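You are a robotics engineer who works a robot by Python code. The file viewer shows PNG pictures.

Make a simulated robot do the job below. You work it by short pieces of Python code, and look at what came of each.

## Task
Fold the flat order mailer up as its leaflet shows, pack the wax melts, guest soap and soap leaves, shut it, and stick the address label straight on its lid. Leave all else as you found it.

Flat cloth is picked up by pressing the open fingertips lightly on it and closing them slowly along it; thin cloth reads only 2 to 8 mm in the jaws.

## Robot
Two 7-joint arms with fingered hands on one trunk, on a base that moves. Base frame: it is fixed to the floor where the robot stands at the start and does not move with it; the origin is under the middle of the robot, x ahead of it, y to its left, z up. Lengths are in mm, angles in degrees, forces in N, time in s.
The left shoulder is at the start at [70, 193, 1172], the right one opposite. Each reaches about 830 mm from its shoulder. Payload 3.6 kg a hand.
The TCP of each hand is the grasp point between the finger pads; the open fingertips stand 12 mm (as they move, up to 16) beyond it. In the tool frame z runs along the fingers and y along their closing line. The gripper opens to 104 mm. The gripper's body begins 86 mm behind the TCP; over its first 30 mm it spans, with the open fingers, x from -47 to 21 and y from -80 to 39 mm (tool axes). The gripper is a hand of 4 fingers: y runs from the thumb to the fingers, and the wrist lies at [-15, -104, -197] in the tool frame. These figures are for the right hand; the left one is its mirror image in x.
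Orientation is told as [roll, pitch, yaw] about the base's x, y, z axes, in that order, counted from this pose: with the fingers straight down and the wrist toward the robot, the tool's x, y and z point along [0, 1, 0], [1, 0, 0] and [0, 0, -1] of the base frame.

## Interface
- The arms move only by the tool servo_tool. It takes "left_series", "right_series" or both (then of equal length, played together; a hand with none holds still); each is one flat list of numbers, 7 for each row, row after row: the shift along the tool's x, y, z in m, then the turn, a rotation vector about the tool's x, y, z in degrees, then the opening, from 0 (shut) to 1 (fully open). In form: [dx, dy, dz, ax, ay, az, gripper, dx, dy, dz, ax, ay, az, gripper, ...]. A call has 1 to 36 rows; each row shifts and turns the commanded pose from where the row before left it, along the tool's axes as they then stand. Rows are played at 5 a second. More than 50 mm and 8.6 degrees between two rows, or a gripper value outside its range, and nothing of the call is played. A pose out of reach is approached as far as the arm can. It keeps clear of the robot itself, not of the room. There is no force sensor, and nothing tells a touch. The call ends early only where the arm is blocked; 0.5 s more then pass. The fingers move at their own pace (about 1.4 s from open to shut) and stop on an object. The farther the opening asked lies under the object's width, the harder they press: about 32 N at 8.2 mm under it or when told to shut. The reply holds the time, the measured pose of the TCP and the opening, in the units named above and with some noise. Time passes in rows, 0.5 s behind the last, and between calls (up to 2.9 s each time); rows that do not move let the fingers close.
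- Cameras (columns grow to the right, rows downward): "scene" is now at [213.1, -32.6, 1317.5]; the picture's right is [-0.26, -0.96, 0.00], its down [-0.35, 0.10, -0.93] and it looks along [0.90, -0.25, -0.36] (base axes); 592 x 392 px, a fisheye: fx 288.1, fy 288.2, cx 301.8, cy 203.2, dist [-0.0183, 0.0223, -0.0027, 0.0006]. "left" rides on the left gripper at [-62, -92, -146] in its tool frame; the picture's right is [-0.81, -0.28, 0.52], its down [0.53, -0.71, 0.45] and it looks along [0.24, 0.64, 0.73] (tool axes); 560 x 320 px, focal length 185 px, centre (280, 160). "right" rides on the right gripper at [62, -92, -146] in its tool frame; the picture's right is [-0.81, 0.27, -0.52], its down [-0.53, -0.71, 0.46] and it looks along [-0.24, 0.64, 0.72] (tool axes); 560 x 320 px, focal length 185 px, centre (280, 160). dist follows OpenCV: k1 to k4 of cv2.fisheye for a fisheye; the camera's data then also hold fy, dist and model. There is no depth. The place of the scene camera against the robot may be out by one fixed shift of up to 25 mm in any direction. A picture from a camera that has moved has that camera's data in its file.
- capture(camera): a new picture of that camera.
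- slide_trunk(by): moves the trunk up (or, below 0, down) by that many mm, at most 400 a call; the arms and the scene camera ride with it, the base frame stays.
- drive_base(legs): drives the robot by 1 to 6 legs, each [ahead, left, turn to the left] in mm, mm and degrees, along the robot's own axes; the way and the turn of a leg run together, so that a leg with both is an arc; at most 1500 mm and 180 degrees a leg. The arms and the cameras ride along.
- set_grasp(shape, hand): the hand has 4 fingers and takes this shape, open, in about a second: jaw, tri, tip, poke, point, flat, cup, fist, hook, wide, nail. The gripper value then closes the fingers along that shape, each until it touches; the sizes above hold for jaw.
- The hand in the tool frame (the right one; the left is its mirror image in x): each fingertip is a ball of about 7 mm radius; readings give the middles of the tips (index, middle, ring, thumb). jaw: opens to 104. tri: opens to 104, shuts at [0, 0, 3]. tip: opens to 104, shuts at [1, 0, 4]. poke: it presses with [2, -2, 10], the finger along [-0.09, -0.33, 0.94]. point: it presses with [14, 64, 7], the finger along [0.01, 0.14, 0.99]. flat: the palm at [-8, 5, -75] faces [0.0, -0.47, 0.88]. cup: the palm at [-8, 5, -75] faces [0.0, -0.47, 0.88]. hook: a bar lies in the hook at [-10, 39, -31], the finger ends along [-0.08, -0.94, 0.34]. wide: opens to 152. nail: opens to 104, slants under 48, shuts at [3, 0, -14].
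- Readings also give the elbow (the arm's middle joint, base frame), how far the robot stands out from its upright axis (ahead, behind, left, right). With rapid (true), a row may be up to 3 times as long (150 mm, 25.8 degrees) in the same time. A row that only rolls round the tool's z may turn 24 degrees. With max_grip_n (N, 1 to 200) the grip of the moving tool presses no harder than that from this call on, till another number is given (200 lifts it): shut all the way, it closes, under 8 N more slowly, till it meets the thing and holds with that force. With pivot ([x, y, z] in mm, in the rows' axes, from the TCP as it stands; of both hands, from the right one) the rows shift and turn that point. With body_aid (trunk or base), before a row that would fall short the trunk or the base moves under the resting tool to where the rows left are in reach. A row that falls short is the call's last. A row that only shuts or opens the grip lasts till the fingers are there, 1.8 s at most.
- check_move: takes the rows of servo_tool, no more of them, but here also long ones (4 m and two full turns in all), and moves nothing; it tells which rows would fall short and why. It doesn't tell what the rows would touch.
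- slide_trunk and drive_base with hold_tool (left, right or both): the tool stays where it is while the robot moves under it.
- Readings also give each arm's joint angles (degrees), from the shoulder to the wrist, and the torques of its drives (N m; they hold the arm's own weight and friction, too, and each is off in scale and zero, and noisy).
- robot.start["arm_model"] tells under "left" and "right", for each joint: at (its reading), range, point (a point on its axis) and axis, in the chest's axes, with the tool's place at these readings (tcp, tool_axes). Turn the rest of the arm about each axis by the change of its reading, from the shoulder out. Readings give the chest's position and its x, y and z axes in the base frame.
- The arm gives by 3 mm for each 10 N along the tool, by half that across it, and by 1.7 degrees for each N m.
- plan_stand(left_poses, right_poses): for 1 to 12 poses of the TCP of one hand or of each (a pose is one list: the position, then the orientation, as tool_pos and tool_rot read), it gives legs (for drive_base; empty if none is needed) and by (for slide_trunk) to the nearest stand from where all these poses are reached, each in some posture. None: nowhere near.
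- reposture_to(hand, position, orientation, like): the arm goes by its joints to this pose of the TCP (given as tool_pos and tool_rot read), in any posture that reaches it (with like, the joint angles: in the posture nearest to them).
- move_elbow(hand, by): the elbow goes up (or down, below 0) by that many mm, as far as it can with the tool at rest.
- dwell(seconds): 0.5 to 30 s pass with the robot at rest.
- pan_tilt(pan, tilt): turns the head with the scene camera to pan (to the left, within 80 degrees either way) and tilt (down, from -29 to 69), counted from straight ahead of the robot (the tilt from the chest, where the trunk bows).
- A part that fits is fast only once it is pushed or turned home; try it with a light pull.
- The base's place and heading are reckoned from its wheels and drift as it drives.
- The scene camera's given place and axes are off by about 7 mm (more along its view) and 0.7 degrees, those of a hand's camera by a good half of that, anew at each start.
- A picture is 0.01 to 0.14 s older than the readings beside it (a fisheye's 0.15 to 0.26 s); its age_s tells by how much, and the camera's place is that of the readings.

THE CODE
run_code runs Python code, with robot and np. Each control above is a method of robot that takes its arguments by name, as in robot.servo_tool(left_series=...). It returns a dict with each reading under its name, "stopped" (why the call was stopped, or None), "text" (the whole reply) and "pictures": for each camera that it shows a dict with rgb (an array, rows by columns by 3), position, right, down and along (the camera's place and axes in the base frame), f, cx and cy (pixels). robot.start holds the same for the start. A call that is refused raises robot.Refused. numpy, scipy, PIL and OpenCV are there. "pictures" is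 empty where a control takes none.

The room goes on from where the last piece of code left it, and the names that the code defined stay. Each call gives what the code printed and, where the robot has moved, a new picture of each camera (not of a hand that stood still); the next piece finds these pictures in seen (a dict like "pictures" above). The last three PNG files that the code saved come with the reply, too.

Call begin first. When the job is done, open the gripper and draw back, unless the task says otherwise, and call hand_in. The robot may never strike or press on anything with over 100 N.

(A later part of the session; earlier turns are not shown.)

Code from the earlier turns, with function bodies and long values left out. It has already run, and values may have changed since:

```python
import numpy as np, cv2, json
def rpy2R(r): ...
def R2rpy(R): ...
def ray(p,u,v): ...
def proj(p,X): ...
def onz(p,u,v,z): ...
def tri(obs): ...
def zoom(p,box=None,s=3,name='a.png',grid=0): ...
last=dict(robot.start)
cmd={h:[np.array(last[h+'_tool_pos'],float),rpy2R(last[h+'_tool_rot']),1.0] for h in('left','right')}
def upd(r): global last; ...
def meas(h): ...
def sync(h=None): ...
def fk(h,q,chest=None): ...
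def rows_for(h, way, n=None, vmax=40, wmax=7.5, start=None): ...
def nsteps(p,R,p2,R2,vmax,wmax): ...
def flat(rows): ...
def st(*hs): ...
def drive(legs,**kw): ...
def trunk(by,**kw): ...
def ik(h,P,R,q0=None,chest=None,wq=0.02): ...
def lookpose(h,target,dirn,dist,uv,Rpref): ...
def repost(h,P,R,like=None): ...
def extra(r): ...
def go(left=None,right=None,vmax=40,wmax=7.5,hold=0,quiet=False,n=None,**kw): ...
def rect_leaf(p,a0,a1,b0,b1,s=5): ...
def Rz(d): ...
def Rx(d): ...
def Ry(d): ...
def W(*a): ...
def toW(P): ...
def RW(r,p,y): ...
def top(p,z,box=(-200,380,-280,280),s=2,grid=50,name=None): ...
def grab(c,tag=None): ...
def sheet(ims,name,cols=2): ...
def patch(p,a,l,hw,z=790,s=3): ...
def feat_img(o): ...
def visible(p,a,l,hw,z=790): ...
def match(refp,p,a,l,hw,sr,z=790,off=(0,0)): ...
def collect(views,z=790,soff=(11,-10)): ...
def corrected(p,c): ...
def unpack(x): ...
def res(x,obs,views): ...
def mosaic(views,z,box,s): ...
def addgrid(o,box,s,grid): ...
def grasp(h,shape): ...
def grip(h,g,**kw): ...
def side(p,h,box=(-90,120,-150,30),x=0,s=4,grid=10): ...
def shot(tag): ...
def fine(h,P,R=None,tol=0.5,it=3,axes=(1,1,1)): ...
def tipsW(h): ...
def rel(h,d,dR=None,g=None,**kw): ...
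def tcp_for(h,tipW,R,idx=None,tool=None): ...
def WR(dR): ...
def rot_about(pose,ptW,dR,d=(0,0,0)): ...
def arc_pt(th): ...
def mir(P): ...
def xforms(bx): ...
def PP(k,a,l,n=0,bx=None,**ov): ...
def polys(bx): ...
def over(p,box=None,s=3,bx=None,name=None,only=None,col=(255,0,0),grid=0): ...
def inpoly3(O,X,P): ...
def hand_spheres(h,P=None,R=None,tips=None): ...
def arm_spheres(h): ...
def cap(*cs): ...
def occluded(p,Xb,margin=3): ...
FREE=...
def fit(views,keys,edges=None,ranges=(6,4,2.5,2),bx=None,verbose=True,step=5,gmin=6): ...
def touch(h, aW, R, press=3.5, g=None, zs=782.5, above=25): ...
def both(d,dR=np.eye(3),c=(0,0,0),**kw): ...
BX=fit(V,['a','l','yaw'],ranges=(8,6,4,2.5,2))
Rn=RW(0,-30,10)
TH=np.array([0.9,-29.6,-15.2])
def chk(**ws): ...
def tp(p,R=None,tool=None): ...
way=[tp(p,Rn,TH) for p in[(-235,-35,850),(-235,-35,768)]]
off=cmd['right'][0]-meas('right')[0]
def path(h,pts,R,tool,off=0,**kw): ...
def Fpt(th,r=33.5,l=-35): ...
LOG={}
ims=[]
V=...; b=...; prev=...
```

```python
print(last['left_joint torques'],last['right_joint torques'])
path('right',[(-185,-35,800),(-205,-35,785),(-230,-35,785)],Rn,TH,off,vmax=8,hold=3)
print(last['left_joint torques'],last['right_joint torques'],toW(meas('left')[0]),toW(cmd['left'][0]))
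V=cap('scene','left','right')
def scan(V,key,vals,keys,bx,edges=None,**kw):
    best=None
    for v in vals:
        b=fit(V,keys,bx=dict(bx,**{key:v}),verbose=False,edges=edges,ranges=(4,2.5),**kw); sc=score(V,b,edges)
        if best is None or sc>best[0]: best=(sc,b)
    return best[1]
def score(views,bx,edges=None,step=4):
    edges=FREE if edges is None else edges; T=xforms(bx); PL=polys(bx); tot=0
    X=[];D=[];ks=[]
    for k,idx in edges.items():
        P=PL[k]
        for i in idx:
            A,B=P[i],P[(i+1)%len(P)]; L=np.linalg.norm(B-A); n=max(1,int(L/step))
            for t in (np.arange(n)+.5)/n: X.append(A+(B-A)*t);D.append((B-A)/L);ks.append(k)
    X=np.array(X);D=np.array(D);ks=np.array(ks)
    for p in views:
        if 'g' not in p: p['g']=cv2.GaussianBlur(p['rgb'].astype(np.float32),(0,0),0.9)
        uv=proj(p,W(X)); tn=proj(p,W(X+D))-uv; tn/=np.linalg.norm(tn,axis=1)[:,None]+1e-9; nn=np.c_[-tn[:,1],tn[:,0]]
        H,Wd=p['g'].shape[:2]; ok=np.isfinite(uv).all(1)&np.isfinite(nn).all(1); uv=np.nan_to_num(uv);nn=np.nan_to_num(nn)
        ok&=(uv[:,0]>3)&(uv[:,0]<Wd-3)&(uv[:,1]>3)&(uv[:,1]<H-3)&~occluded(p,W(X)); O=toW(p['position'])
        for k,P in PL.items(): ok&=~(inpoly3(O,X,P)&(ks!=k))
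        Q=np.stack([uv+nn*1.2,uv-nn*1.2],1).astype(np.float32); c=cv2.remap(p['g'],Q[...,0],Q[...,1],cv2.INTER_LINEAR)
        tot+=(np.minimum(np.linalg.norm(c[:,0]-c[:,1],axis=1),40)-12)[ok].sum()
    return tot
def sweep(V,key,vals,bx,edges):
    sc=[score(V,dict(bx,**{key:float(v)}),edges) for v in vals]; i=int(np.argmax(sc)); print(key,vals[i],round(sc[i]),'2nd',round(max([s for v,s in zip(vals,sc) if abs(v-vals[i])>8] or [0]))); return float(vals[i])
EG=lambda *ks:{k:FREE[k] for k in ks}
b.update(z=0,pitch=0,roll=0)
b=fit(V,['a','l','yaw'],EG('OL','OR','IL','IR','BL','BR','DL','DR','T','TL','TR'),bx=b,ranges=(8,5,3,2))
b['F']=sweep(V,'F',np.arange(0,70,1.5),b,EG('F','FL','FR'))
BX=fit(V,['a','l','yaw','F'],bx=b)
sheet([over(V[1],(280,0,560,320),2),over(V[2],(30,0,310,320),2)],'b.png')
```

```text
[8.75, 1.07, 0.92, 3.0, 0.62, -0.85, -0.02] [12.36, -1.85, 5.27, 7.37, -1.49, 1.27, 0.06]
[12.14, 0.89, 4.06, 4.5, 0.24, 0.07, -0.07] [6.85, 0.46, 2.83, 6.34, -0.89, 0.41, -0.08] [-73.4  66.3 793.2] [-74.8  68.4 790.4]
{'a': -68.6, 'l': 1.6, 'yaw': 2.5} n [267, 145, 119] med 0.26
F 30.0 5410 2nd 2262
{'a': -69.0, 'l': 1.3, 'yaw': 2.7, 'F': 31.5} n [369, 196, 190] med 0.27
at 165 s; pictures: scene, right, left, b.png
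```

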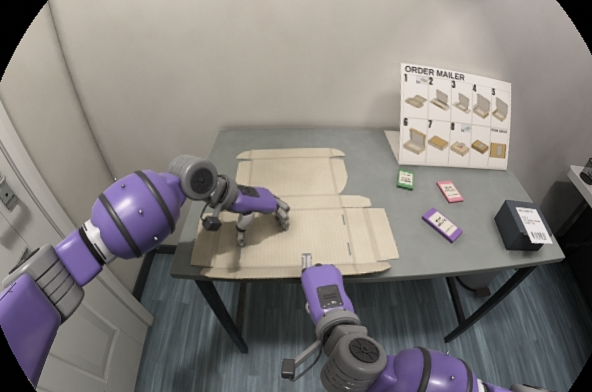

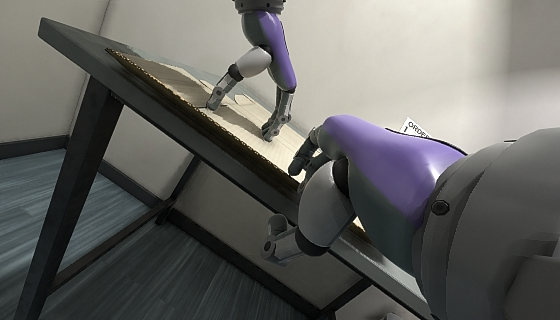

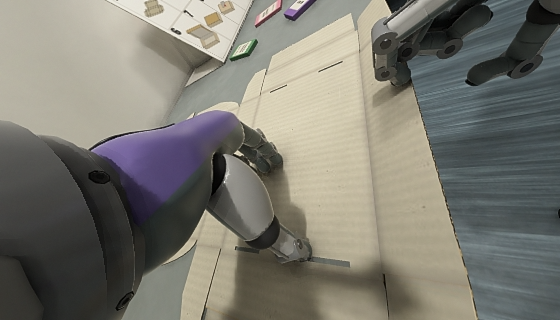

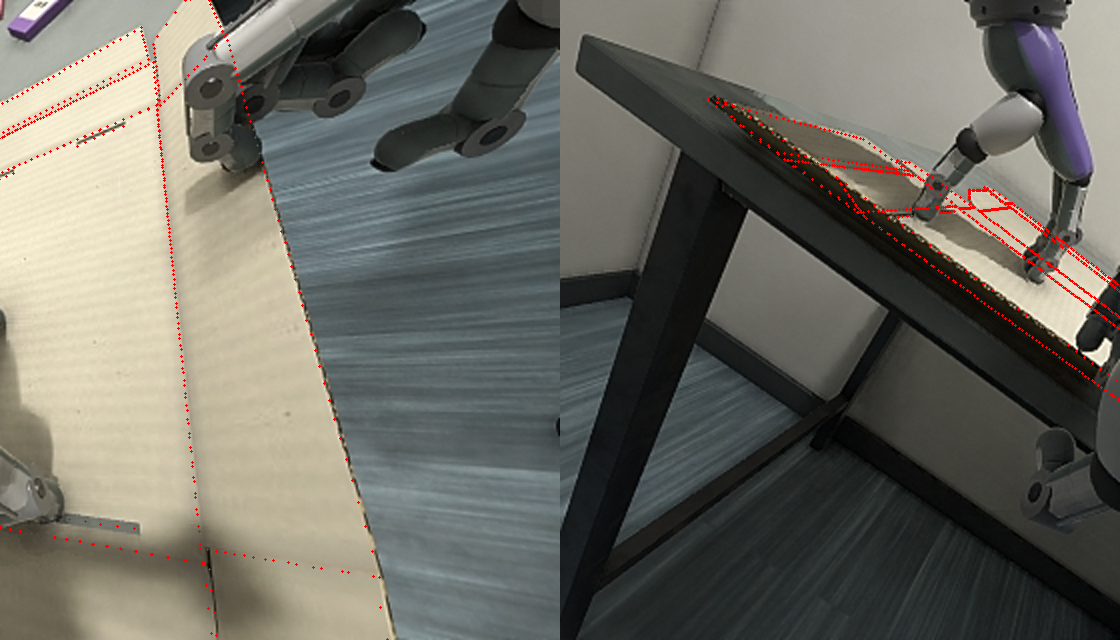

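```python
path('right',[(-228,-35,800),(-250,-50,850)],Rn,TH,off,vmax=15)
grasp('right','point'); PT=np.array([13.4,62.6,0.5])
rel('left',(0,0,25),vmax=12)
Rh=RW(0,0,-90+BX['yaw'])
hp=PP('base',-18,5)
go(left=(W(hp[0],hp[1],822),Rh,0.8),hold=1)
V=cap('scene','left','right'); BX=fit(V,['a','l','yaw','F'])
touch('left',hp[:2],Rh,8)
Rp=RW(0,-32,BX['yaw']+5)
def Fpt(th,r=38,l=0): return PP('F',-78.5-r,l,-9.5,F=th)
print(Fpt(25),Fpt(90),Fpt(135))
s0=Fpt(22)
path('right',[s0+(-45,0,30),s0+(-25,0,0)],Rp,PT,0,vmax=20,hold=1)
fine('right',W(s0+(-25,0,0))-Rp@PT,Rp,tol=0.8); off=cmd['right'][0]-meas('right')[0]
print(tipsW('right'),off)
```

```text
left [655.8 -71.  821.6] [  0.3   0.  -99.8] err [ 0.6  0.  -0.4] 0.3 w 83.1 q [84, 25, -61, 72, 86, -68, -53]
{'a': -69.0, 'l': 2.4, 'yaw': 2.6, 'F': 32.1} n [315, 103, 247] med 0.27
left touch [-86.6   3.9 792.9] tips z [790.1 790.6 792.7 788.9]
[-185.8   -2.9  789.7] [-156.9   -1.6  820.3] [-127.3   -0.3  815.9]
[[-212.9   -0.6  786.4]
 [-297.3  -35.7  798.7]
 [-300.   -51.9  802.6]
 [-254.6   -2.   792.1]] [-0.7 -1.6 -0.2]
at 179 s; pictures: scene, right, left
```

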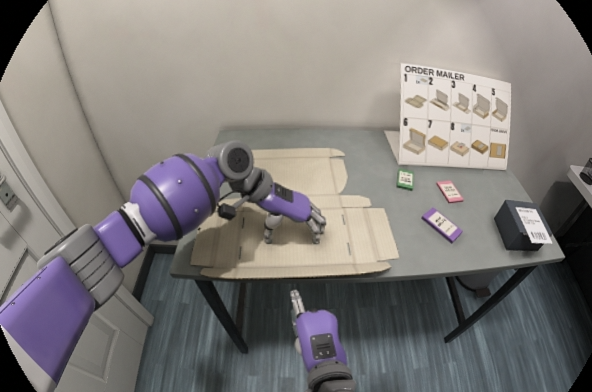

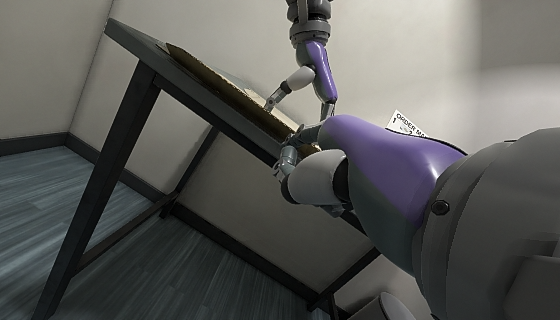

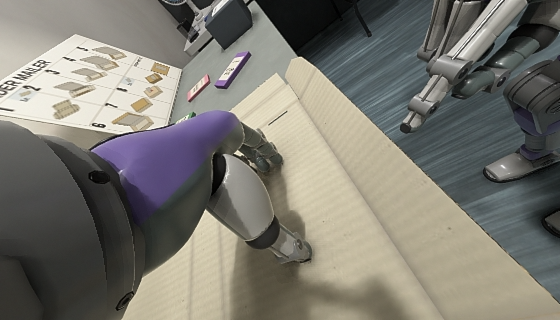

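```python
prev=22; b=dict(BX); ims=[]
for t1 in (60,95,125):
    path('right',[Fpt(t) for t in np.linspace(prev,t1,8)],Rp,PT,off,vmax=8,hold=1); prev=t1
    V=cap('scene','left','right'); LOG['F2',t1]=V
    print(t1,tipsW('right')[0],Fpt(t1),toW(meas('left')[0]),last['right_fingertips'][0],last['right_joint torques'])
    b['F']=sweep(V,'F',np.arange(t1-35,t1+10,1.5),b,EG('F','FL','FR'))
    b=fit(V,['a','l','yaw','F','pitch','roll','z'],ranges=(6,4,3,2),bx=b)
    ims.append(over(V[1],(240,0,560,320),1.3,b,only=['F','FL','FR','base','OR','IR']))
    if abs(b['a']-BX['a'])>6: break
sheet(ims,'a.png',3)
```

```text
60 [-175.2   -3.9  806.9] [-174.6   -2.4  810.5] [-86.5   2.3 793.6] [13.9, 60.2, 1.3] [6.88, -1.12, 3.58, 7.72, -1.8, 0.5, 0.06]
F 58.0 6442 2nd 2242
{'a': -68.8, 'l': 1.7, 'yaw': 2.6, 'F': 58.5, 'pitch': -0.1, 'roll': -0.3, 'z': -0.9} n [334, 108, 144] med 0.27
95 [-151.1   -0.5  824.3] [-153.5   -1.5  821. ] [-86.6   2.4 793.3] [15.2, 65.8, -0.8] [7.69, -0.62, 3.38, 6.86, -1.32, 0.44, 0.03]
F 102.0 6178 2nd 3281
{'a': -68.6, 'l': 3.1, 'yaw': 2.2, 'F': 101.9, 'pitch': -0.2, 'roll': -0.8, 'z': -1.7} n [332, 103, 132] med 0.4
125 [-134.7   -2.   819. ] [-133.4   -0.5  818.9] [-86.8   2.4 793.3] [13.2, 60.7, 0.4] [7.86, -0.21, 3.84, 6.12, -0.96, -0.05, -0.09]
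F 121.5 6003 2nd 2619
{'a': -70.0, 'l': 2.1, 'yaw': 2.5, 'F': 123.6, 'pitch': -0.1, 'roll': -0.3, 'z': -0.1} n [329, 101, 147] med 0.26
at 187 s; pictures: scene, right, a.png
```

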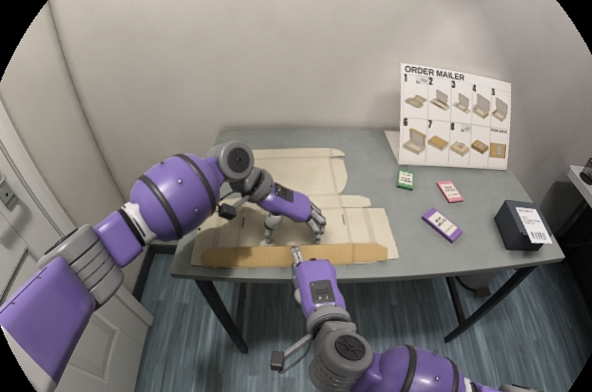

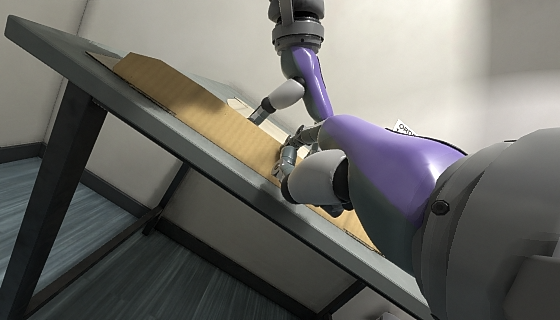

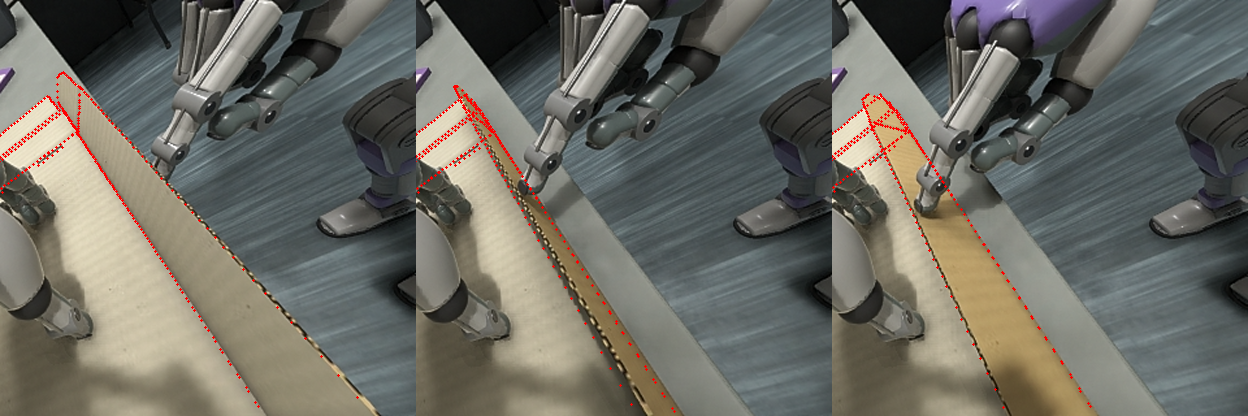

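```python
path('right',[Fpt(t) for t in np.linspace(120,70,8)]+[Fpt(70)+(-15,0,0)],Rp,PT,off,vmax=8,hold=4)
V=cap('scene','left','right')
b['F']=sweep(V,'F',np.arange(60,110,1.5),b,EG('F','FL','FR'))
b.update(z=0,pitch=0,roll=0)
BX=fit(V,['a','l','yaw','F','FL','FR'],bx=b)
sheet([over(V[1],(280,0,560,320),2),over(V[2],(0,0,280,320),2)],'b.png')
```

```text
F 81.0 6957 2nd 4702
{'a': -69.0, 'l': 1.8, 'yaw': 2.6, 'F': 80.0, 'FL': 0.1, 'FR': 0.0} n [326, 105, 128] med 0.26
at 190 s; pictures: scene, right, b.png
```

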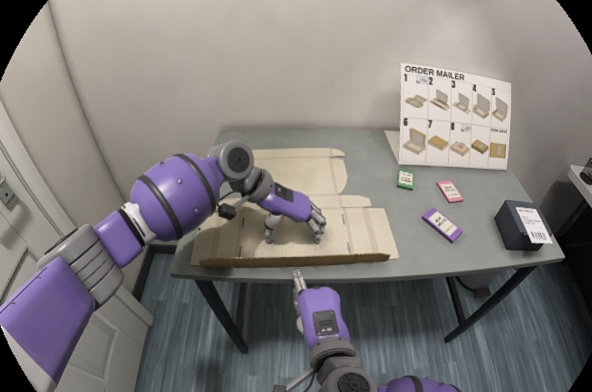

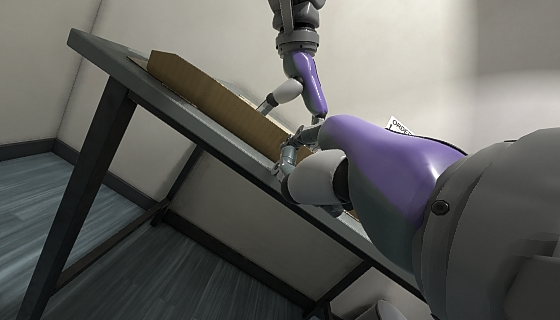

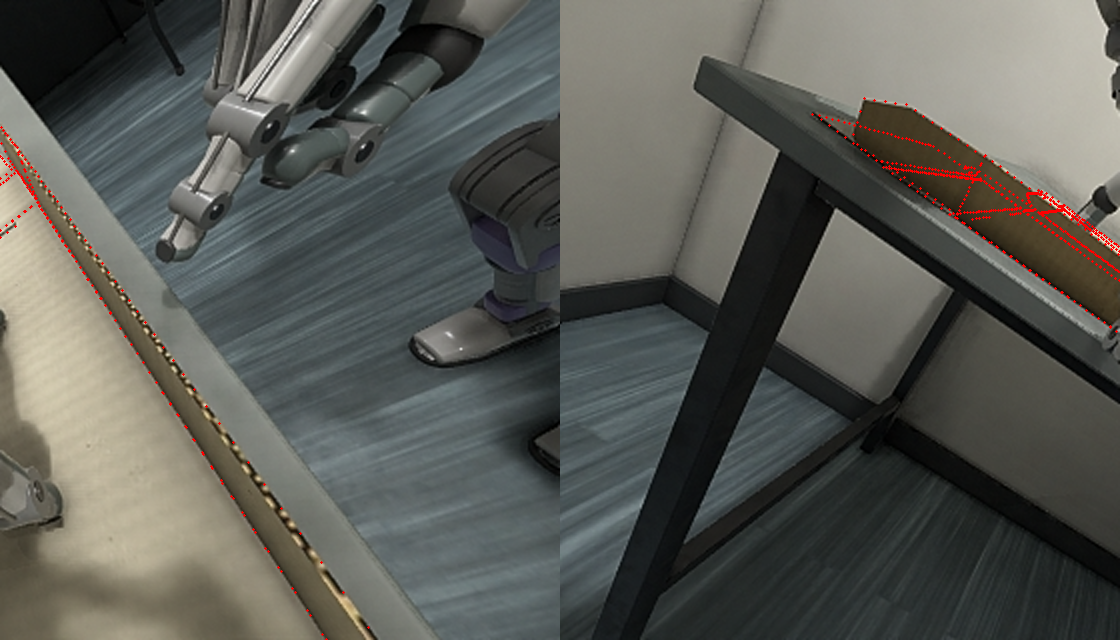

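```python
path('right',[Fpt(t) for t in np.linspace(70,135.5,14)],Rp,PT,off,vmax=8,hold=2)
V=cap('scene','left','right'); b=fit(V,['a','l','yaw','F'],bx=dict(BX,F=134))
path('right',[Fpt(t) for t in np.linspace(130,80,8)]+[Fpt(80)+(-20,0,5)],Rp,PT,off,vmax=8,hold=4)
V=cap('scene','left','right')
b['F']=sweep(V,'F',np.arange(70,110,1.5),b,EG('F','FL','FR'))
BX=fit(V,['a','l','yaw','F'],bx=b)
upd(robot.dwell(seconds=10)); V=cap('scene','left','right'); BX=fit(V,['a','l','yaw','F'])
```

```text
{'a': -70.8, 'l': 1.3, 'yaw': 2.7, 'F': 129.8} n [325, 89, 146] med 0.29
F 80.5 6967 2nd 2515
{'a': -68.8, 'l': 2.0, 'yaw': 2.5, 'F': 78.3} n [325, 102, 137] med 0.26
{'a': -68.6, 'l': 2.1, 'yaw': 2.6, 'F': 78.3} n [326, 98, 138] med 0.28
at 207 s; pictures: scene, right, left
```

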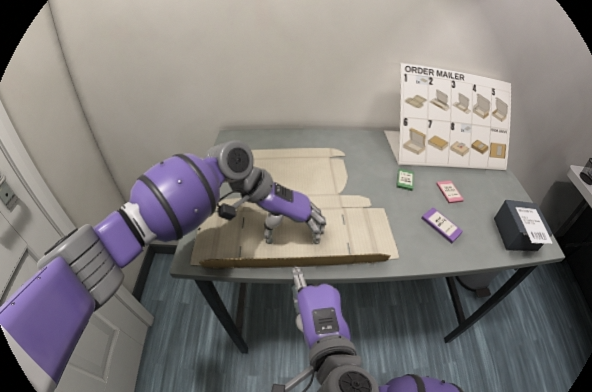

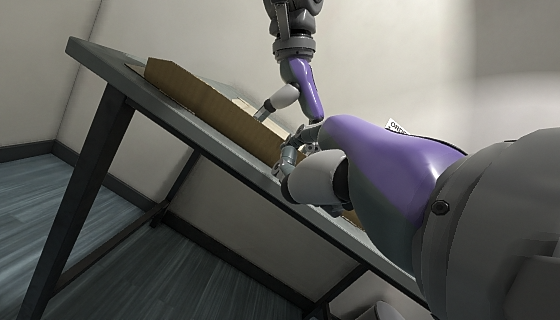

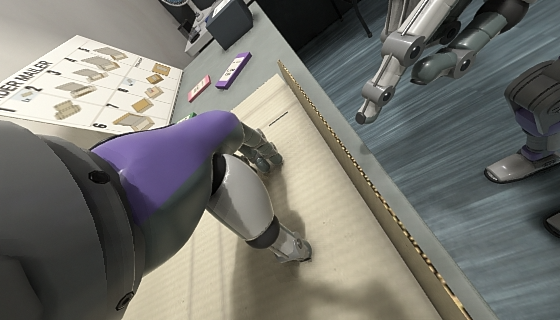

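```python
path('right',[Fpt(t) for t in np.linspace(70,120,8)],Rp,PT,off,vmax=8,hold=1)
for t in (125,130,135,140):
    path('right',[Fpt(t)],Rp,PT,off,vmax=8,hold=1)
    V=cap('scene','left','right'); b=fit(V,['F'],bx=dict(BX,F=t-3),edges=EG('F','FL','FR'))
    print(t,tipsW('right')[0]-Fpt(t),last['right_fingertips'][0],last['right_joint torques'])
sheet([over(V[1],(280,0,560,320),2,b),over(V[2],(0,0,280,320),2,b)],'b.png')
upd(robot.dwell(seconds=10))
path('right',[Fpt(t) for t in np.linspace(135,85,8)]+[Fpt(85)+(-25,0,5)],Rp,PT,off,vmax=8,hold=2)
V=cap('scene','left','right')
b['F']=sweep(V,'F',np.arange(70,110,1.5),b,EG('F','FL','FR'))
BX=fit(V,['a','l','yaw','F'],bx=b)
upd(robot.dwell(seconds=10)); V=cap('scene','left','right'); BX=fit(V,['a','l','yaw','F'])
```

```text
{'F': 120.6} n [105, 70, 57] med 0.5
125 [ 0.2 -0.2  3. ] [14.5, 64.1, -0.9] [6.87, -0.28, 3.11, 5.99, -0.99, 0.29, -0.03]
{'F': 123.6} n [103, 71, 57] med 0.49
130 [ 0.8 -0.2  1. ] [13.7, 63.1, 0.6] [7.65, 0.14, 3.41, 5.45, -0.85, 0.26, -0.06]
{'F': 126.4} n [98, 68, 40] med 0.5
135 [-0.5 -1.8  2.8] [13.9, 62.2, -0.3] [7.3, -0.1, 3.08, 5.27, -0.68, -0.01, -0.13]
{'F': 130.4} n [93, 69, 56] med 0.51
140 [ 0.2 -0.5  3.2] [13.9, 62.2, -0.3] [7.06, 0.33, 3.2, 5.86, -0.77, 0.05, -0.07]
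F 82.0 6782 2nd 3399
{'a': -68.6, 'l': 1.7, 'yaw': 2.6, 'F': 81.4} n [326, 99, 138] med 0.26
{'a': -68.5, 'l': 1.8, 'yaw': 2.6, 'F': 81.4} n [328, 101, 139] med 0.25
at 236 s; pictures: scene, b.png
```

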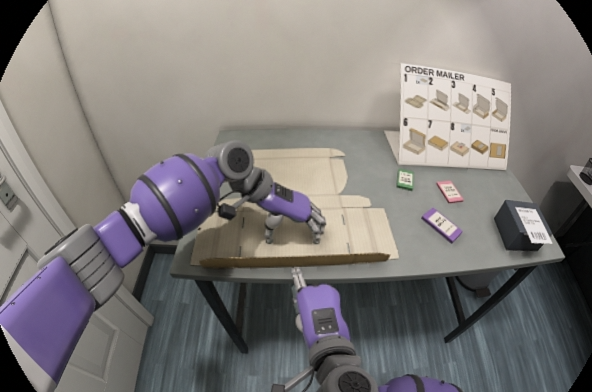

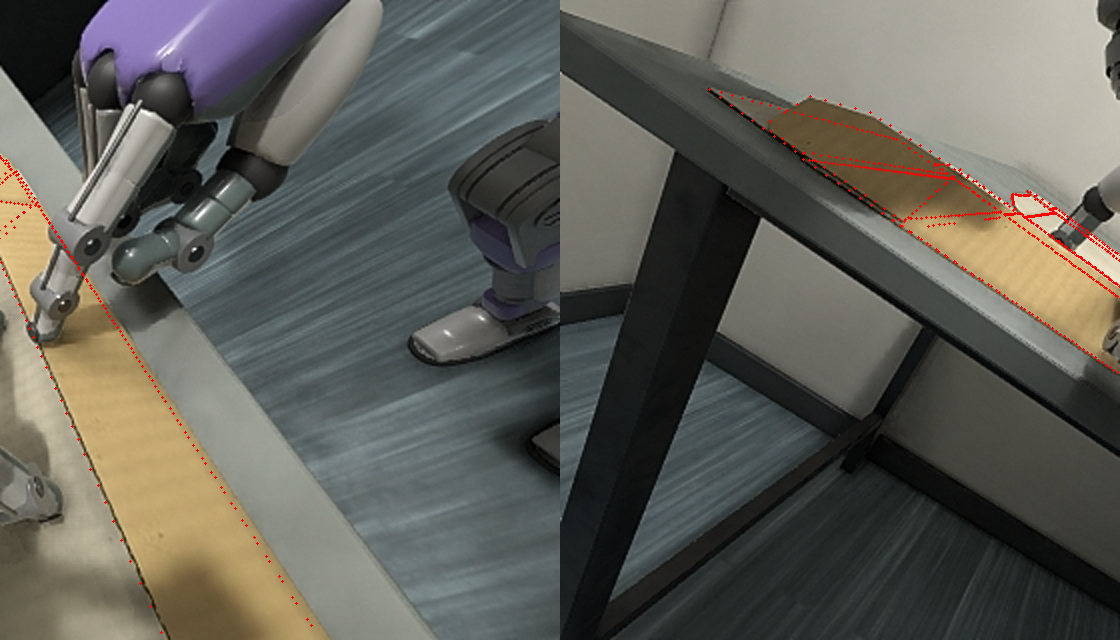

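```python
path('right',[Fpt(t,35) for t in np.linspace(75,130,8)],Rp,PT,off,vmax=8,hold=1)
for t in (140,147,154):
    path('right',[Fpt(t,34)],Rp,PT,off,vmax=8,hold=1)
    V=cap('scene','left','right'); b=fit(V,['F'],bx=dict(BX,F=t-7),edges=EG('F','FL','FR'))
    print(t,tipsW('right')[0]-Fpt(t,34),last['right_fingertips'][0],last['right_joint torques'])
    if abs((tipsW('right')[0]-Fpt(t,34))[2])>6: break
sheet([over(V[1],(280,0,560,320),2,b),over(V[2],(0,0,280,320),2,b)],'b.png')
upd(robot.dwell(seconds=2))
path('right',[Fpt(t,35) for t in np.linspace(145,85,10)]+[Fpt(85)+(-25,0,5)],Rp,PT,off,vmax=8,hold=2)
V=cap('scene','left','right')
b['F']=sweep(V,'F',np.arange(70,110,1.5),b,EG('F','FL','FR'))
BX=fit(V,['a','l','yaw','F'],bx=b)
```

```text
{'F': 132.7} n [93, 74, 58] med 0.5
140 [-0.2 -0.6  3.9] [13.6, 63.6, -1.2] [7.16, 0.21, 3.1, 5.66, -0.7, 0.16, -0.08]
{'F': 134.5} n [92, 61, 40] med 0.35
147 [-0.1 -1.8  2.7] [14.0, 62.9, 0.2] [6.96, 0.98, 3.17, 5.0, -0.66, -0.02, -0.04]
{'F': 137.7} n [96, 64, 48] med 0.49
154 [-1.6 -1.   6. ] [14.0, 62.9, 0.2] [7.02, 1.4, 4.01, 2.69, -0.27, -0.43, -0.08]
F 107.5 6103 2nd 2132
{'a': -69.7, 'l': 1.8, 'yaw': 2.5, 'F': 108.6} n [336, 102, 130] med 0.28
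at 246 s; pictures: scene, right, b.png
```

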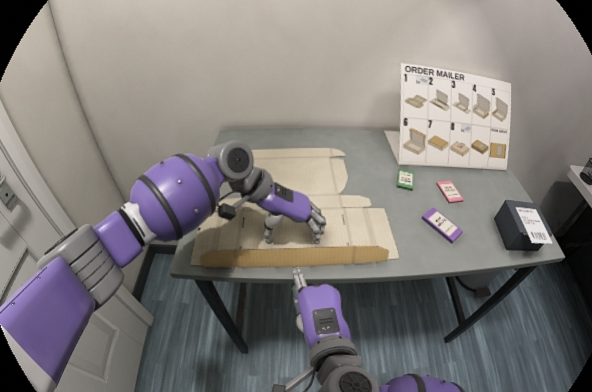

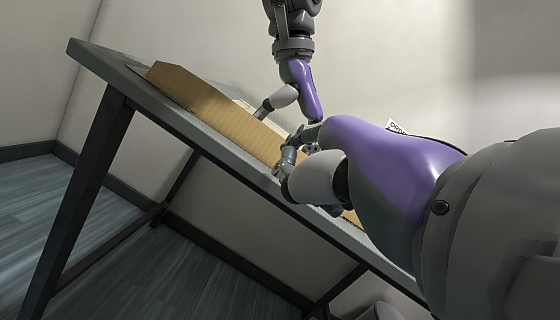

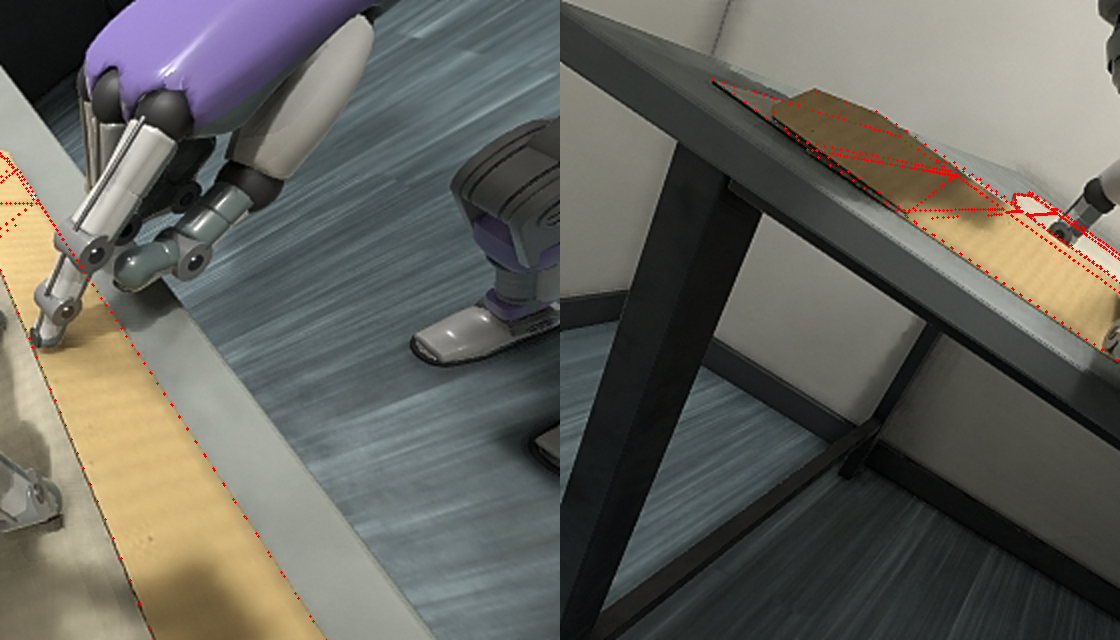

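```python
rel('left',(0,0,20),vmax=10)
hp=PP('base',25,5)
touch('left',hp[:2],Rh,6,above=12)
Rq=RW(0,-5,BX['yaw']+5)
def Fin(th,r=38,l=-5): return PP('F',-78.5-r,l,8.0,F=th)
s0=Fin(118)
path('right',[Fpt(85)+(-25,0,45)],Rp,PT,0,vmax=20)
path('right',[s0+(0,0,40),s0+(0,0,20)],Rq,PT,0,vmax=20,hold=1)
fine('right',W(s0+(0,0,18))-Rq@PT,Rq,tol=0.8); off=cmd['right'][0]-meas('right')[0]
path('right',[s0],Rq,PT,off,vmax=8)
for t1 in (78,):
    path('right',[Fin(t) for t in np.linspace(112,t1,8)],Rq,PT,off,vmax=8,hold=2)
    V=cap('scene','left','right'); b=fit(V,['F'],bx=dict(BX,F=t1+3),edges=EG('F','FL','FR')); print(tipsW('right')[0]-Fin(t1))
    path('right',[Fin(t) for t in np.linspace(t1,118,8)],Rq,PT,off,vmax=8,hold=2)
    V=cap('scene','left','right'); b['F']=sweep(V,'F',np.arange(70,120,1.5),b,EG('F','FL','FR')); BX=fit(V,['a','l','yaw','F'],bx=b)
```

```text
left touch [-42.7   6.9 792.4] tips z [789.6 789.9 792.2 788.8]
{'F': 82.3} n [52, 51, 46] med 0.54
[ 0.2 -0.4  2.2]
F 95.5 3784 2nd 671
{'a': -68.5, 'l': 1.1, 'yaw': 2.5, 'F': 94.3} n [265, 85, 198] med 0.27
at 261 s; pictures: scene, right, left
```

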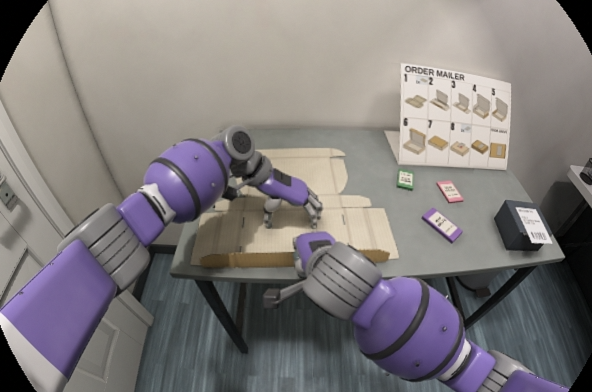

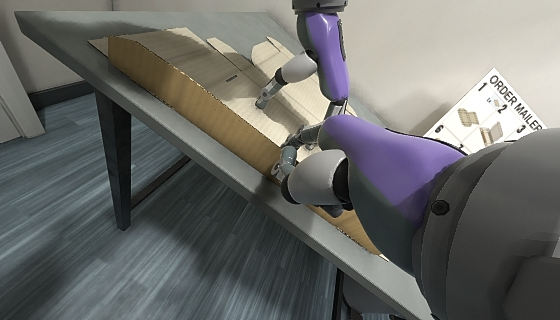

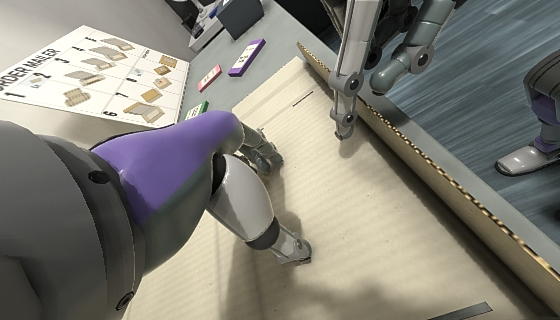

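```python
t1=70
path('right',[Fin(t) for t in np.linspace(112,t1,8)],Rq,PT,off,vmax=8,hold=2)
V=cap('scene','left','right'); b=fit(V,['F'],bx=dict(BX,F=t1+4),edges=EG('F','FL','FR')); print(tipsW('right')[0]-Fin(t1))
path('right',[Fin(t) for t in np.linspace(t1,112,8)],Rq,PT,off,vmax=8,hold=2)
V=cap('scene','left','right'); b['F']=sweep(V,'F',np.arange(70,120,1.5),b,EG('F','FL','FR')); BX=fit(V,['a','l','yaw','F'],bx=b)
```

```text
{'F': 74.6} n [55, 54, 48] med 0.55
[ 0.5 -0.3  1.8]
F 88.0 3351 2nd 266
{'a': -69.5, 'l': 2.3, 'yaw': 2.5, 'F': 90.3} n [270, 89, 188] med 0.41
at 266 s; pictures: scene
```

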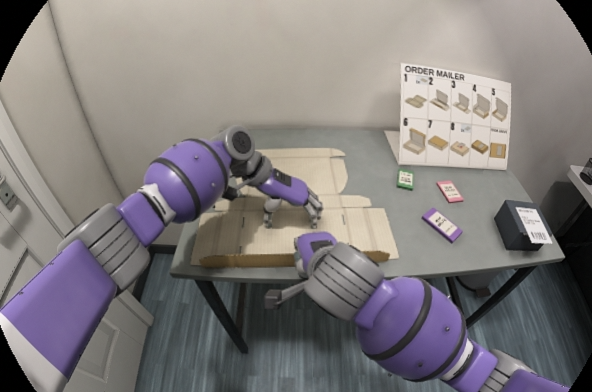

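```python
rel('right',(0,0,50),vmax=15)
rel('left',(0,0,70),vmax=20)
go(left=(W(60,260,900),RW(0,-10,-80),None),quiet=True)
grasp('right','jaw'); grasp('left','point'); PTL=np.array([-13.4,62.6,0.5])
Rg=RW(0,0,BX['yaw'])
gp=PP('F',-78.5-29,8,-1)
go(right=(W(gp+(0,0,60)),Rg,0.3),hold=3)
V=cap('scene','left','right'); BX=fit(V,['a','l','yaw','F']); gp=PP('F',-78.5-29,8,-1)
fine('right',W(gp+(0,0,40)),Rg)
rel('right',(0,0,-40),vmax=10,hold=1); print(fine('right',W(gp),Rg),gp)
grip('right',0.0,max_grip_n=20,hold=2); print(last['right_gripper_width'],last['right_fingertips'])
```

```text
NOTE: left hand out of reach, approached as far as the arm can: row 5 (row 5: the arm is stretched; short by 41.0 mm and 2.0 degrees)
left [786.6  47.6 883.7] [  0.2  -5.8 -95.3] err [0. 0. 0.] 0.0 w 81.5 q [105, 15, -57, 9, 102, -84, -95]
right [552.2 -83.7 858.9] [ 0.3 -5.  -5. ] err [ 1.1 -1.2 -1.7] 0.3 w 0.1 q [54, 16, -50, 123, 2, -96, 46]
Traceback (most recent call last):
  File "code43", line 4, in <module>
    go(left=(W(60,260,900),RW(0,-10,-80),None),quiet=True)
    ~~^^^^^^^^^^^^^^^^^^^^^^^^^^^^^^^^^^^^^^^^^^^^^^^^^^^^
  File "code10", line 28, in go
    st(); raise RuntimeError('move ended early')
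          ^^^^^^^^^^^^^^^^^^^^^^^^^^^^^^^^^^^^^^
RuntimeError: move ended early
at 270 s; pictures: scene, right, left
```

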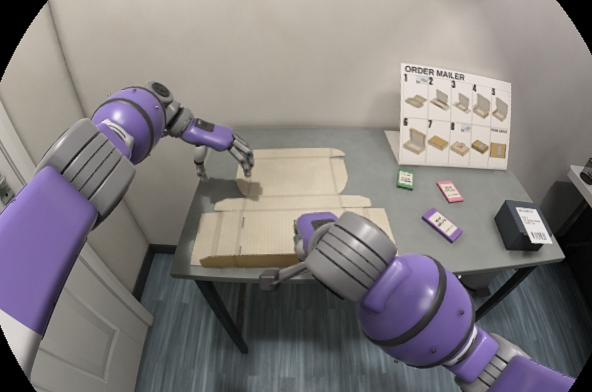

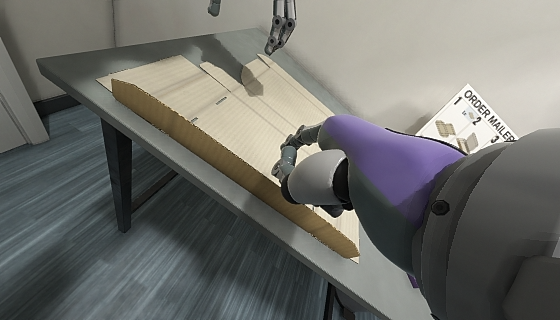

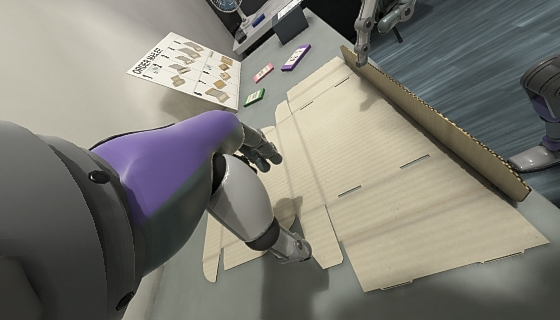

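```python
sync()
def chest_at(df=0,dl=0,dz=0):
    return (np.array(last['chest position'])+Rz(last['robot x, y, heading'][2])@np.array([df,dl,dz]),np.array(last['chest axes']).T)
def feas(h,poses,chest=None,q0=None):
    q=np.array(last[h+'_joint angles'] if q0 is None else q0,float); out=[]
    for P,R in poses:
        q,e=ik(h,P,R,q,chest); out.append((round(e,1),np.round(q).astype(int).tolist()))
    return out
PTL=np.array([-13.4,62.6,0.5])
Rl=RW(0,-35,-88)
LP=[(W(p)-Rl@PTL,Rl) for p in[(85,200,800),(85,100,800),(10,100,860),(-30,100,850)]]
RP=[(W(p),RW(0,pt,y)) for p,pt,y in[((-147,0,812),0,2),((-110,0,960),20,2),((-30,70,790),0,2),((-100,70,790),0,2)]]
for df,dz in[(110,0),(150,0),(110,-80),(150,-60),(190,0)]:
    print(df,dz); print('  L',feas('left',LP,chest_at(df,0,dz),[85,30,-60,70,80,-60,-50])); print('  R',feas('right',RP,chest_at(df,0,dz)))
```

```text
110 0
  L [(60.9, [84, 28, -36, 11, 113, -85, -120]), (40.0, [85, 20, -38, 11, 114, -82, -117]), (0.0, [73, 33, -37, 44, 120, -87, -100]), (0.0, [63, 39, -34, 60, 123, -81, -97])]
  R [(0.0, [46, 12, -58, 124, -9, -102, 54]), (0.0, [93, 14, -62, 112, 55, -114, 77]), (0.0, [84, 7, -85, 90, 20, -84, 81]), (0.0, [80, 8, -88, 103, 16, -93, 87])]
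150 0
  L [(41.7, [82, 29, -34, 11, 112, -91, -121]), (19.7, [83, 21, -35, 11, 112, -88, -118]), (0.0, [62, 39, -31, 62, 120, -82, -94]), (0.0, [53, 44, -28, 73, 122, -78, -94])]
  R [(0.0, [42, 12, -62, 129, -14, -106, 56]), (0.0, [95, 16, -67, 120, 60, -114, 87]), (0.0, [87, 8, -92, 98, 22, -87, 89]), (0.0, [83, 8, -95, 109, 18, -97, 96])]
110 -80
  L [(42.2, [91, 29, -35, 11, 111, -93, -114]), (20.1, [91, 21, -35, 11, 111, -91, -111]), (0.0, [73, 38, -31, 60, 119, -86, -86]), (0.0, [63, 44, -29, 73, 122, -81, -83])]
  R [(0.1, [77, 17, -74, 131, 19, -114, 80]), (0.0, [108, 15, -63, 110, 71, -114, 82]), (0.0, [97, 8, -87, 97, 33, -89, 85]), (0.0, [95, 8, -90, 111, 31, -99, 94])]
150 -60
  L [(26.5, [87, 30, -34, 11, 111, -97, -116]), (3.5, [88, 21, -34, 11, 111, -95, -113]), (0.0, [62, 42, -27, 72, 120, -82, -84]), (0.0, [53, 47, -25, 82, 122, -78, -84])]
  R [(0.0, [38, 1, -54, 135, -21, -114, 39]), (91.8, [39, -22, -37, 137, -32, -114, 9]), (0.0, [39, -22, -36, 104, -31, -92, 23]), (0.0, [29, -19, -45, 115, -36, -97, 26])]
190 0
  L [(23.1, [80, 30, -33, 11, 111, -97, -123]), (0.0, [80, 22, -33, 12, 112, -94, -119]), (0.0, [52, 43, -26, 75, 120, -79, -91]), (0.0, [43, 47, -23, 84, 122, -75, -92])]
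  R [(0.0, [38, 13, -67, 133, -20, -108, 57]), (0.0, [98, 16, -71, 127, 64, -114, 97]), (0.0, [90, 8, -99, 105, 23, -91, 99]), (0.0, [86, 6, -102, 114, 20, -101, 105])]
at 270 s; pictures: none, as the robot has not moved
```

```python
go(left=(W(-200,300,980),RW(0,-10,-45),None),quiet=True)
grasp('right','jaw'); grasp('left','point')
Rg=RW(0,0,BX['yaw'])
gp=PP('F',-78.5-29,8,-1)
go(right=(W(gp+(0,0,60)),Rg,0.3),hold=3)
V=cap('scene','left','right'); BX=fit(V,['a','l','yaw','F']); gp=PP('F',-78.5-29,8,-1)
fine('right',W(gp+(0,0,40)),Rg)
rel('right',(0,0,-40),vmax=10,hold=1); print(fine('right',W(gp),Rg),gp)
grip('right',0.0,max_grip_n=20,hold=2); print(last['right_gripper_width'],last['right_fingertips'])
```

```text
right [593.6 -56.9 871.3] [ -0.4   0.2 -10. ] err [-1.3 -0.6 -0. ] 0.5 w 31.7 q [62, 5, -48, 109, 2, -102, 46]
{'a': -69.9, 'l': 1.3, 'yaw': 2.4, 'F': 90.2} n [175, 295, 285] med 0.26
[-148.8    6.5  811.9] [-149.6    6.   811.3]
0.0 [[6.6, 5.3, 3.1], [-11.1, 3.8, 2.6], [-26.9, 2.3, -0.2], [1.0, -7.4, 1.9]]
at 284 s; pictures: scene, right, left
```

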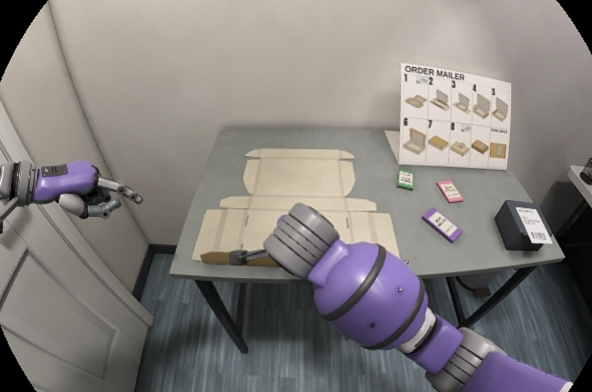

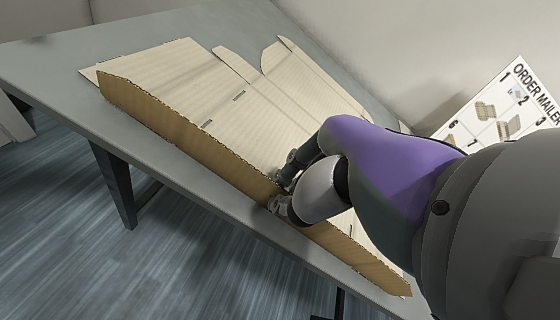

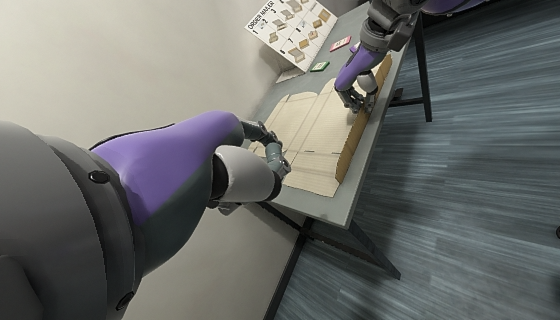

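```python
FLAT=lambda:EG('OL','OR','IL','IR','BL','BR','DL','DR','T','TL','TR')
V=cap('scene','left','right')
BX['yaw']=sweep(V,'yaw',np.arange(-6,6,0.5),BX,FLAT()); BX=fit(V,['a','l','yaw','F'],ranges=(10,6,4,2.5,2))
def carry(h,a,l,yaw,dz=0,n=10,**kw):
    c=np.array([BX['a'],BX['l'],0]); d=np.array([a-BX['a'],l-BX['l'],0]); dy=yaw-BX['yaw']
    way=[(*rot_about(cmd[h],c,Rz(dy*t),d*t+np.array([0,0,dz if t<1 else 0])),None) for t in np.linspace(0,1,n+1)[1:]]
    go(**{h:way},hold=2,**kw); BX.update(a=a,l=l,yaw=yaw)
carry('right',-55,65,52,dz=1.5,n=14,vmax=10,wmax=3)
V=cap('scene','left','right')
BX['yaw']=sweep(V,'yaw',np.arange(42,58,0.5),BX,FLAT()); BX=fit(V,['a','l','yaw','F'],ranges=(10,6,4,2.5,2))
over(V[0],(120,110,420,340),3,name='a.png')
```

```text
yaw -3.0 17360 2nd 1409
{'a': -71.6, 'l': -3.8, 'yaw': -2.0, 'F': 91.2} n [337, 275, 265] med 0.39
right [635.1 -64.1 811.5] [ 0.3 -0.1 43.9] err [0.9 0.6 0.3] 0.2 w 0.0 q [70, 16, -50, 88, 48, -68, -8]
yaw 42.0 9959 2nd 53
{'a': -44.5, 'l': 54.7, 'yaw': 43.0, 'F': 97.3} n [359, 243, 252] med 0.43
at 290 s; pictures: scene, right, a.png
```

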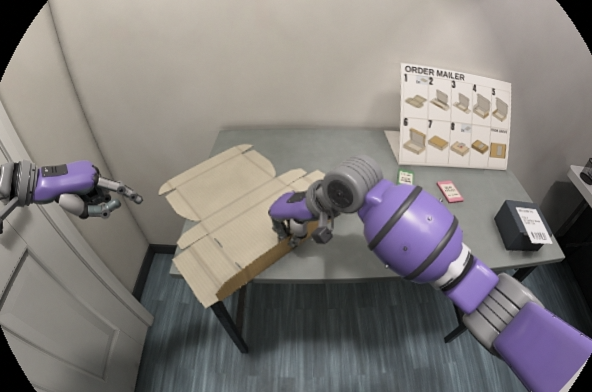

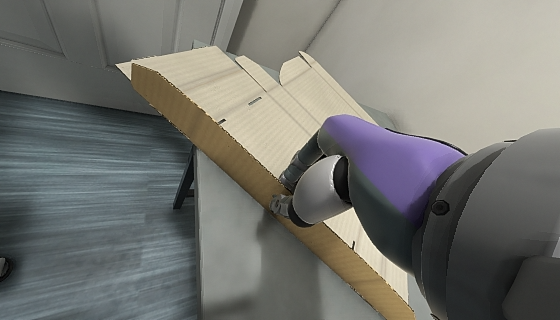

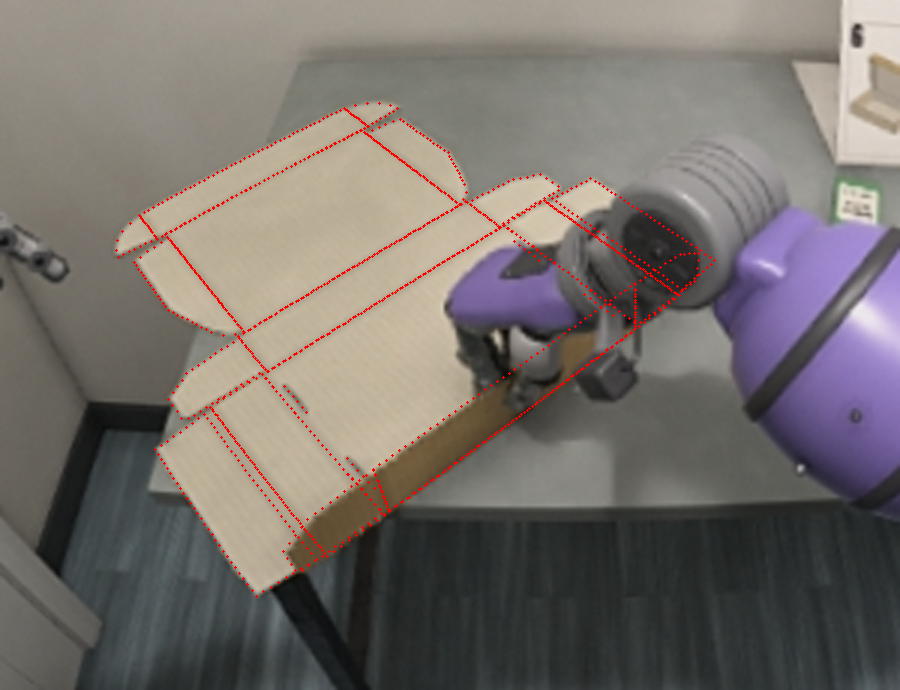

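```python
carry('right',-55,85,53,dz=0,n=6,vmax=8,wmax=2)
go(right=(None,None,0.3),hold=3,quiet=True); rel('right',(0,0,70),vmax=15)
V=cap('scene','left','right')
BX['yaw']=sweep(V,'yaw',np.arange(42,58,0.5),BX,FLAT()); BX['F']=90; BX=fit(V,['a','l','yaw','F'],ranges=(10,6,4,2.5,2))
over(V[0],(120,110,420,340),3,name='a.png')
for q_ in[(200,150),(200,111),(240,111),(240,150),(280,111),(100,192),(65,0)]: print(q_,PP('base',*q_))
```

```text
right [638.4 -44.1 811.8] [ 0.1 -0.1 54.3] err [1.2 0.9 0.6] 0.3 w 0.0 q [73, 14, -52, 83, 55, -68, -20]
yaw 54.5 20068 2nd 2087
{'a': -56.1, 'l': 84.0, 'yaw': 54.1, 'F': 93.8} n [306, 246, 281] med 0.27
(200, 150) [-60.2 334.  782.3]
(200, 111) [-28.6 311.1 782.3]
(240, 111) [ -5.1 343.5 782.3]
(240, 150) [-36.7 366.4 782.3]
(280, 111) [ 18.4 375.8 782.3]
(100, 192) [-152.9  277.7  782.3]
(65, 0) [-18.  136.6 782.3]
at 296 s; pictures: scene, right, a.png
```

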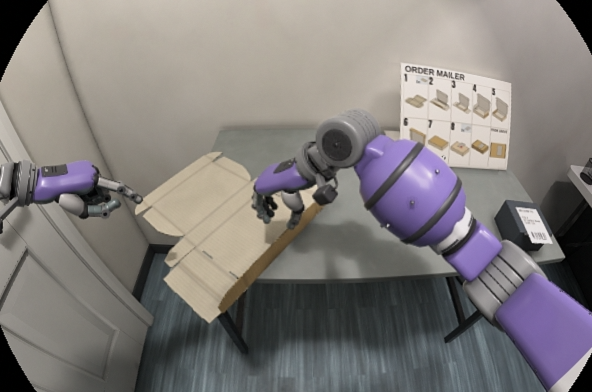

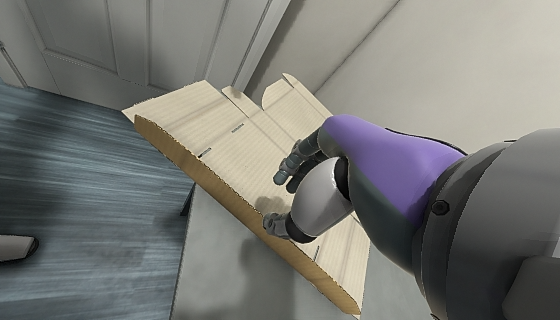

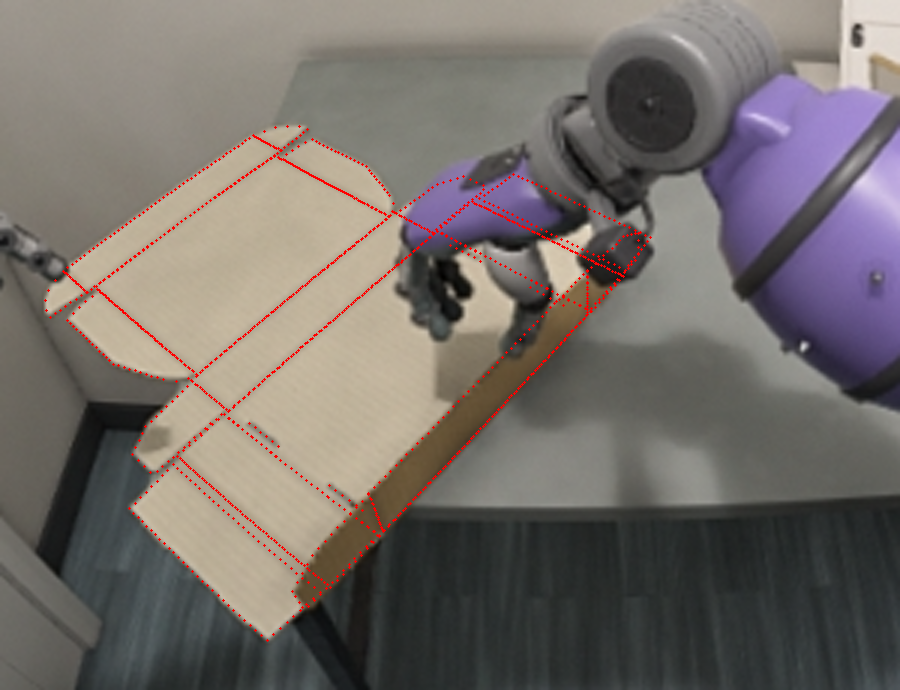

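```python
def BW(a,l,z=None):
    p=PP('base',a,l); 
    if z is not None: p[2]=z
    return p
def RB(r,p,y): return RW(r,p,y+BX['yaw'])
go(right=(W(BW(-15,55,860)),RB(0,0,0),0.5),hold=2,quiet=True)
touch('right',BW(-15,55)[:2],RB(0,0,0),8,above=15)
def Bpt(th,r=82,l=122,n=-10): return PP('B',78.5+r,l,n,B=th)
Rl=RB(0,-45,-90)
s0=Bpt(0,n=-24); s1=BW(160.5,200,s0[2])
way=[tp(s1+(0,0,110),Rl,PTL),tp(s1,Rl,PTL),tp(s0,Rl,PTL)]
print(s0,s1,feas('left',[w[:2] for w in way]))
chk(left=way)
```

```text
right touch [-106.5  107.3  794.3] tips z [789.6 790.8 794.1 791.6]
[-60.7 285.6 758.3] [-123.8  331.3  758.3] [(0.0, [16, 50, 8, 76, 143, -51, -101]), (0.0, [33, 39, 1, 44, 139, -66, -118]), (0.0, [44, 34, -4, 40, 135, -61, -117])]
left hand would fall short: row 1, 2, 3 (row 1: joint 3, 5 at its end (1 is at the shoulder); short by 82.0 mm and 16.0 degrees; another posture of the arm reaches the last pose; with body_aid the robot looks for a place from which the rows are in reach)
left fingertips at the last pose, as now bent (base frame): [[741.0, 198.0, 757.0], [699.0, 281.0, 748.0], [707.0, 295.0, 751.0], [710.0, 227.0, 754.0]]
at 300 s; pictures: scene, right
```

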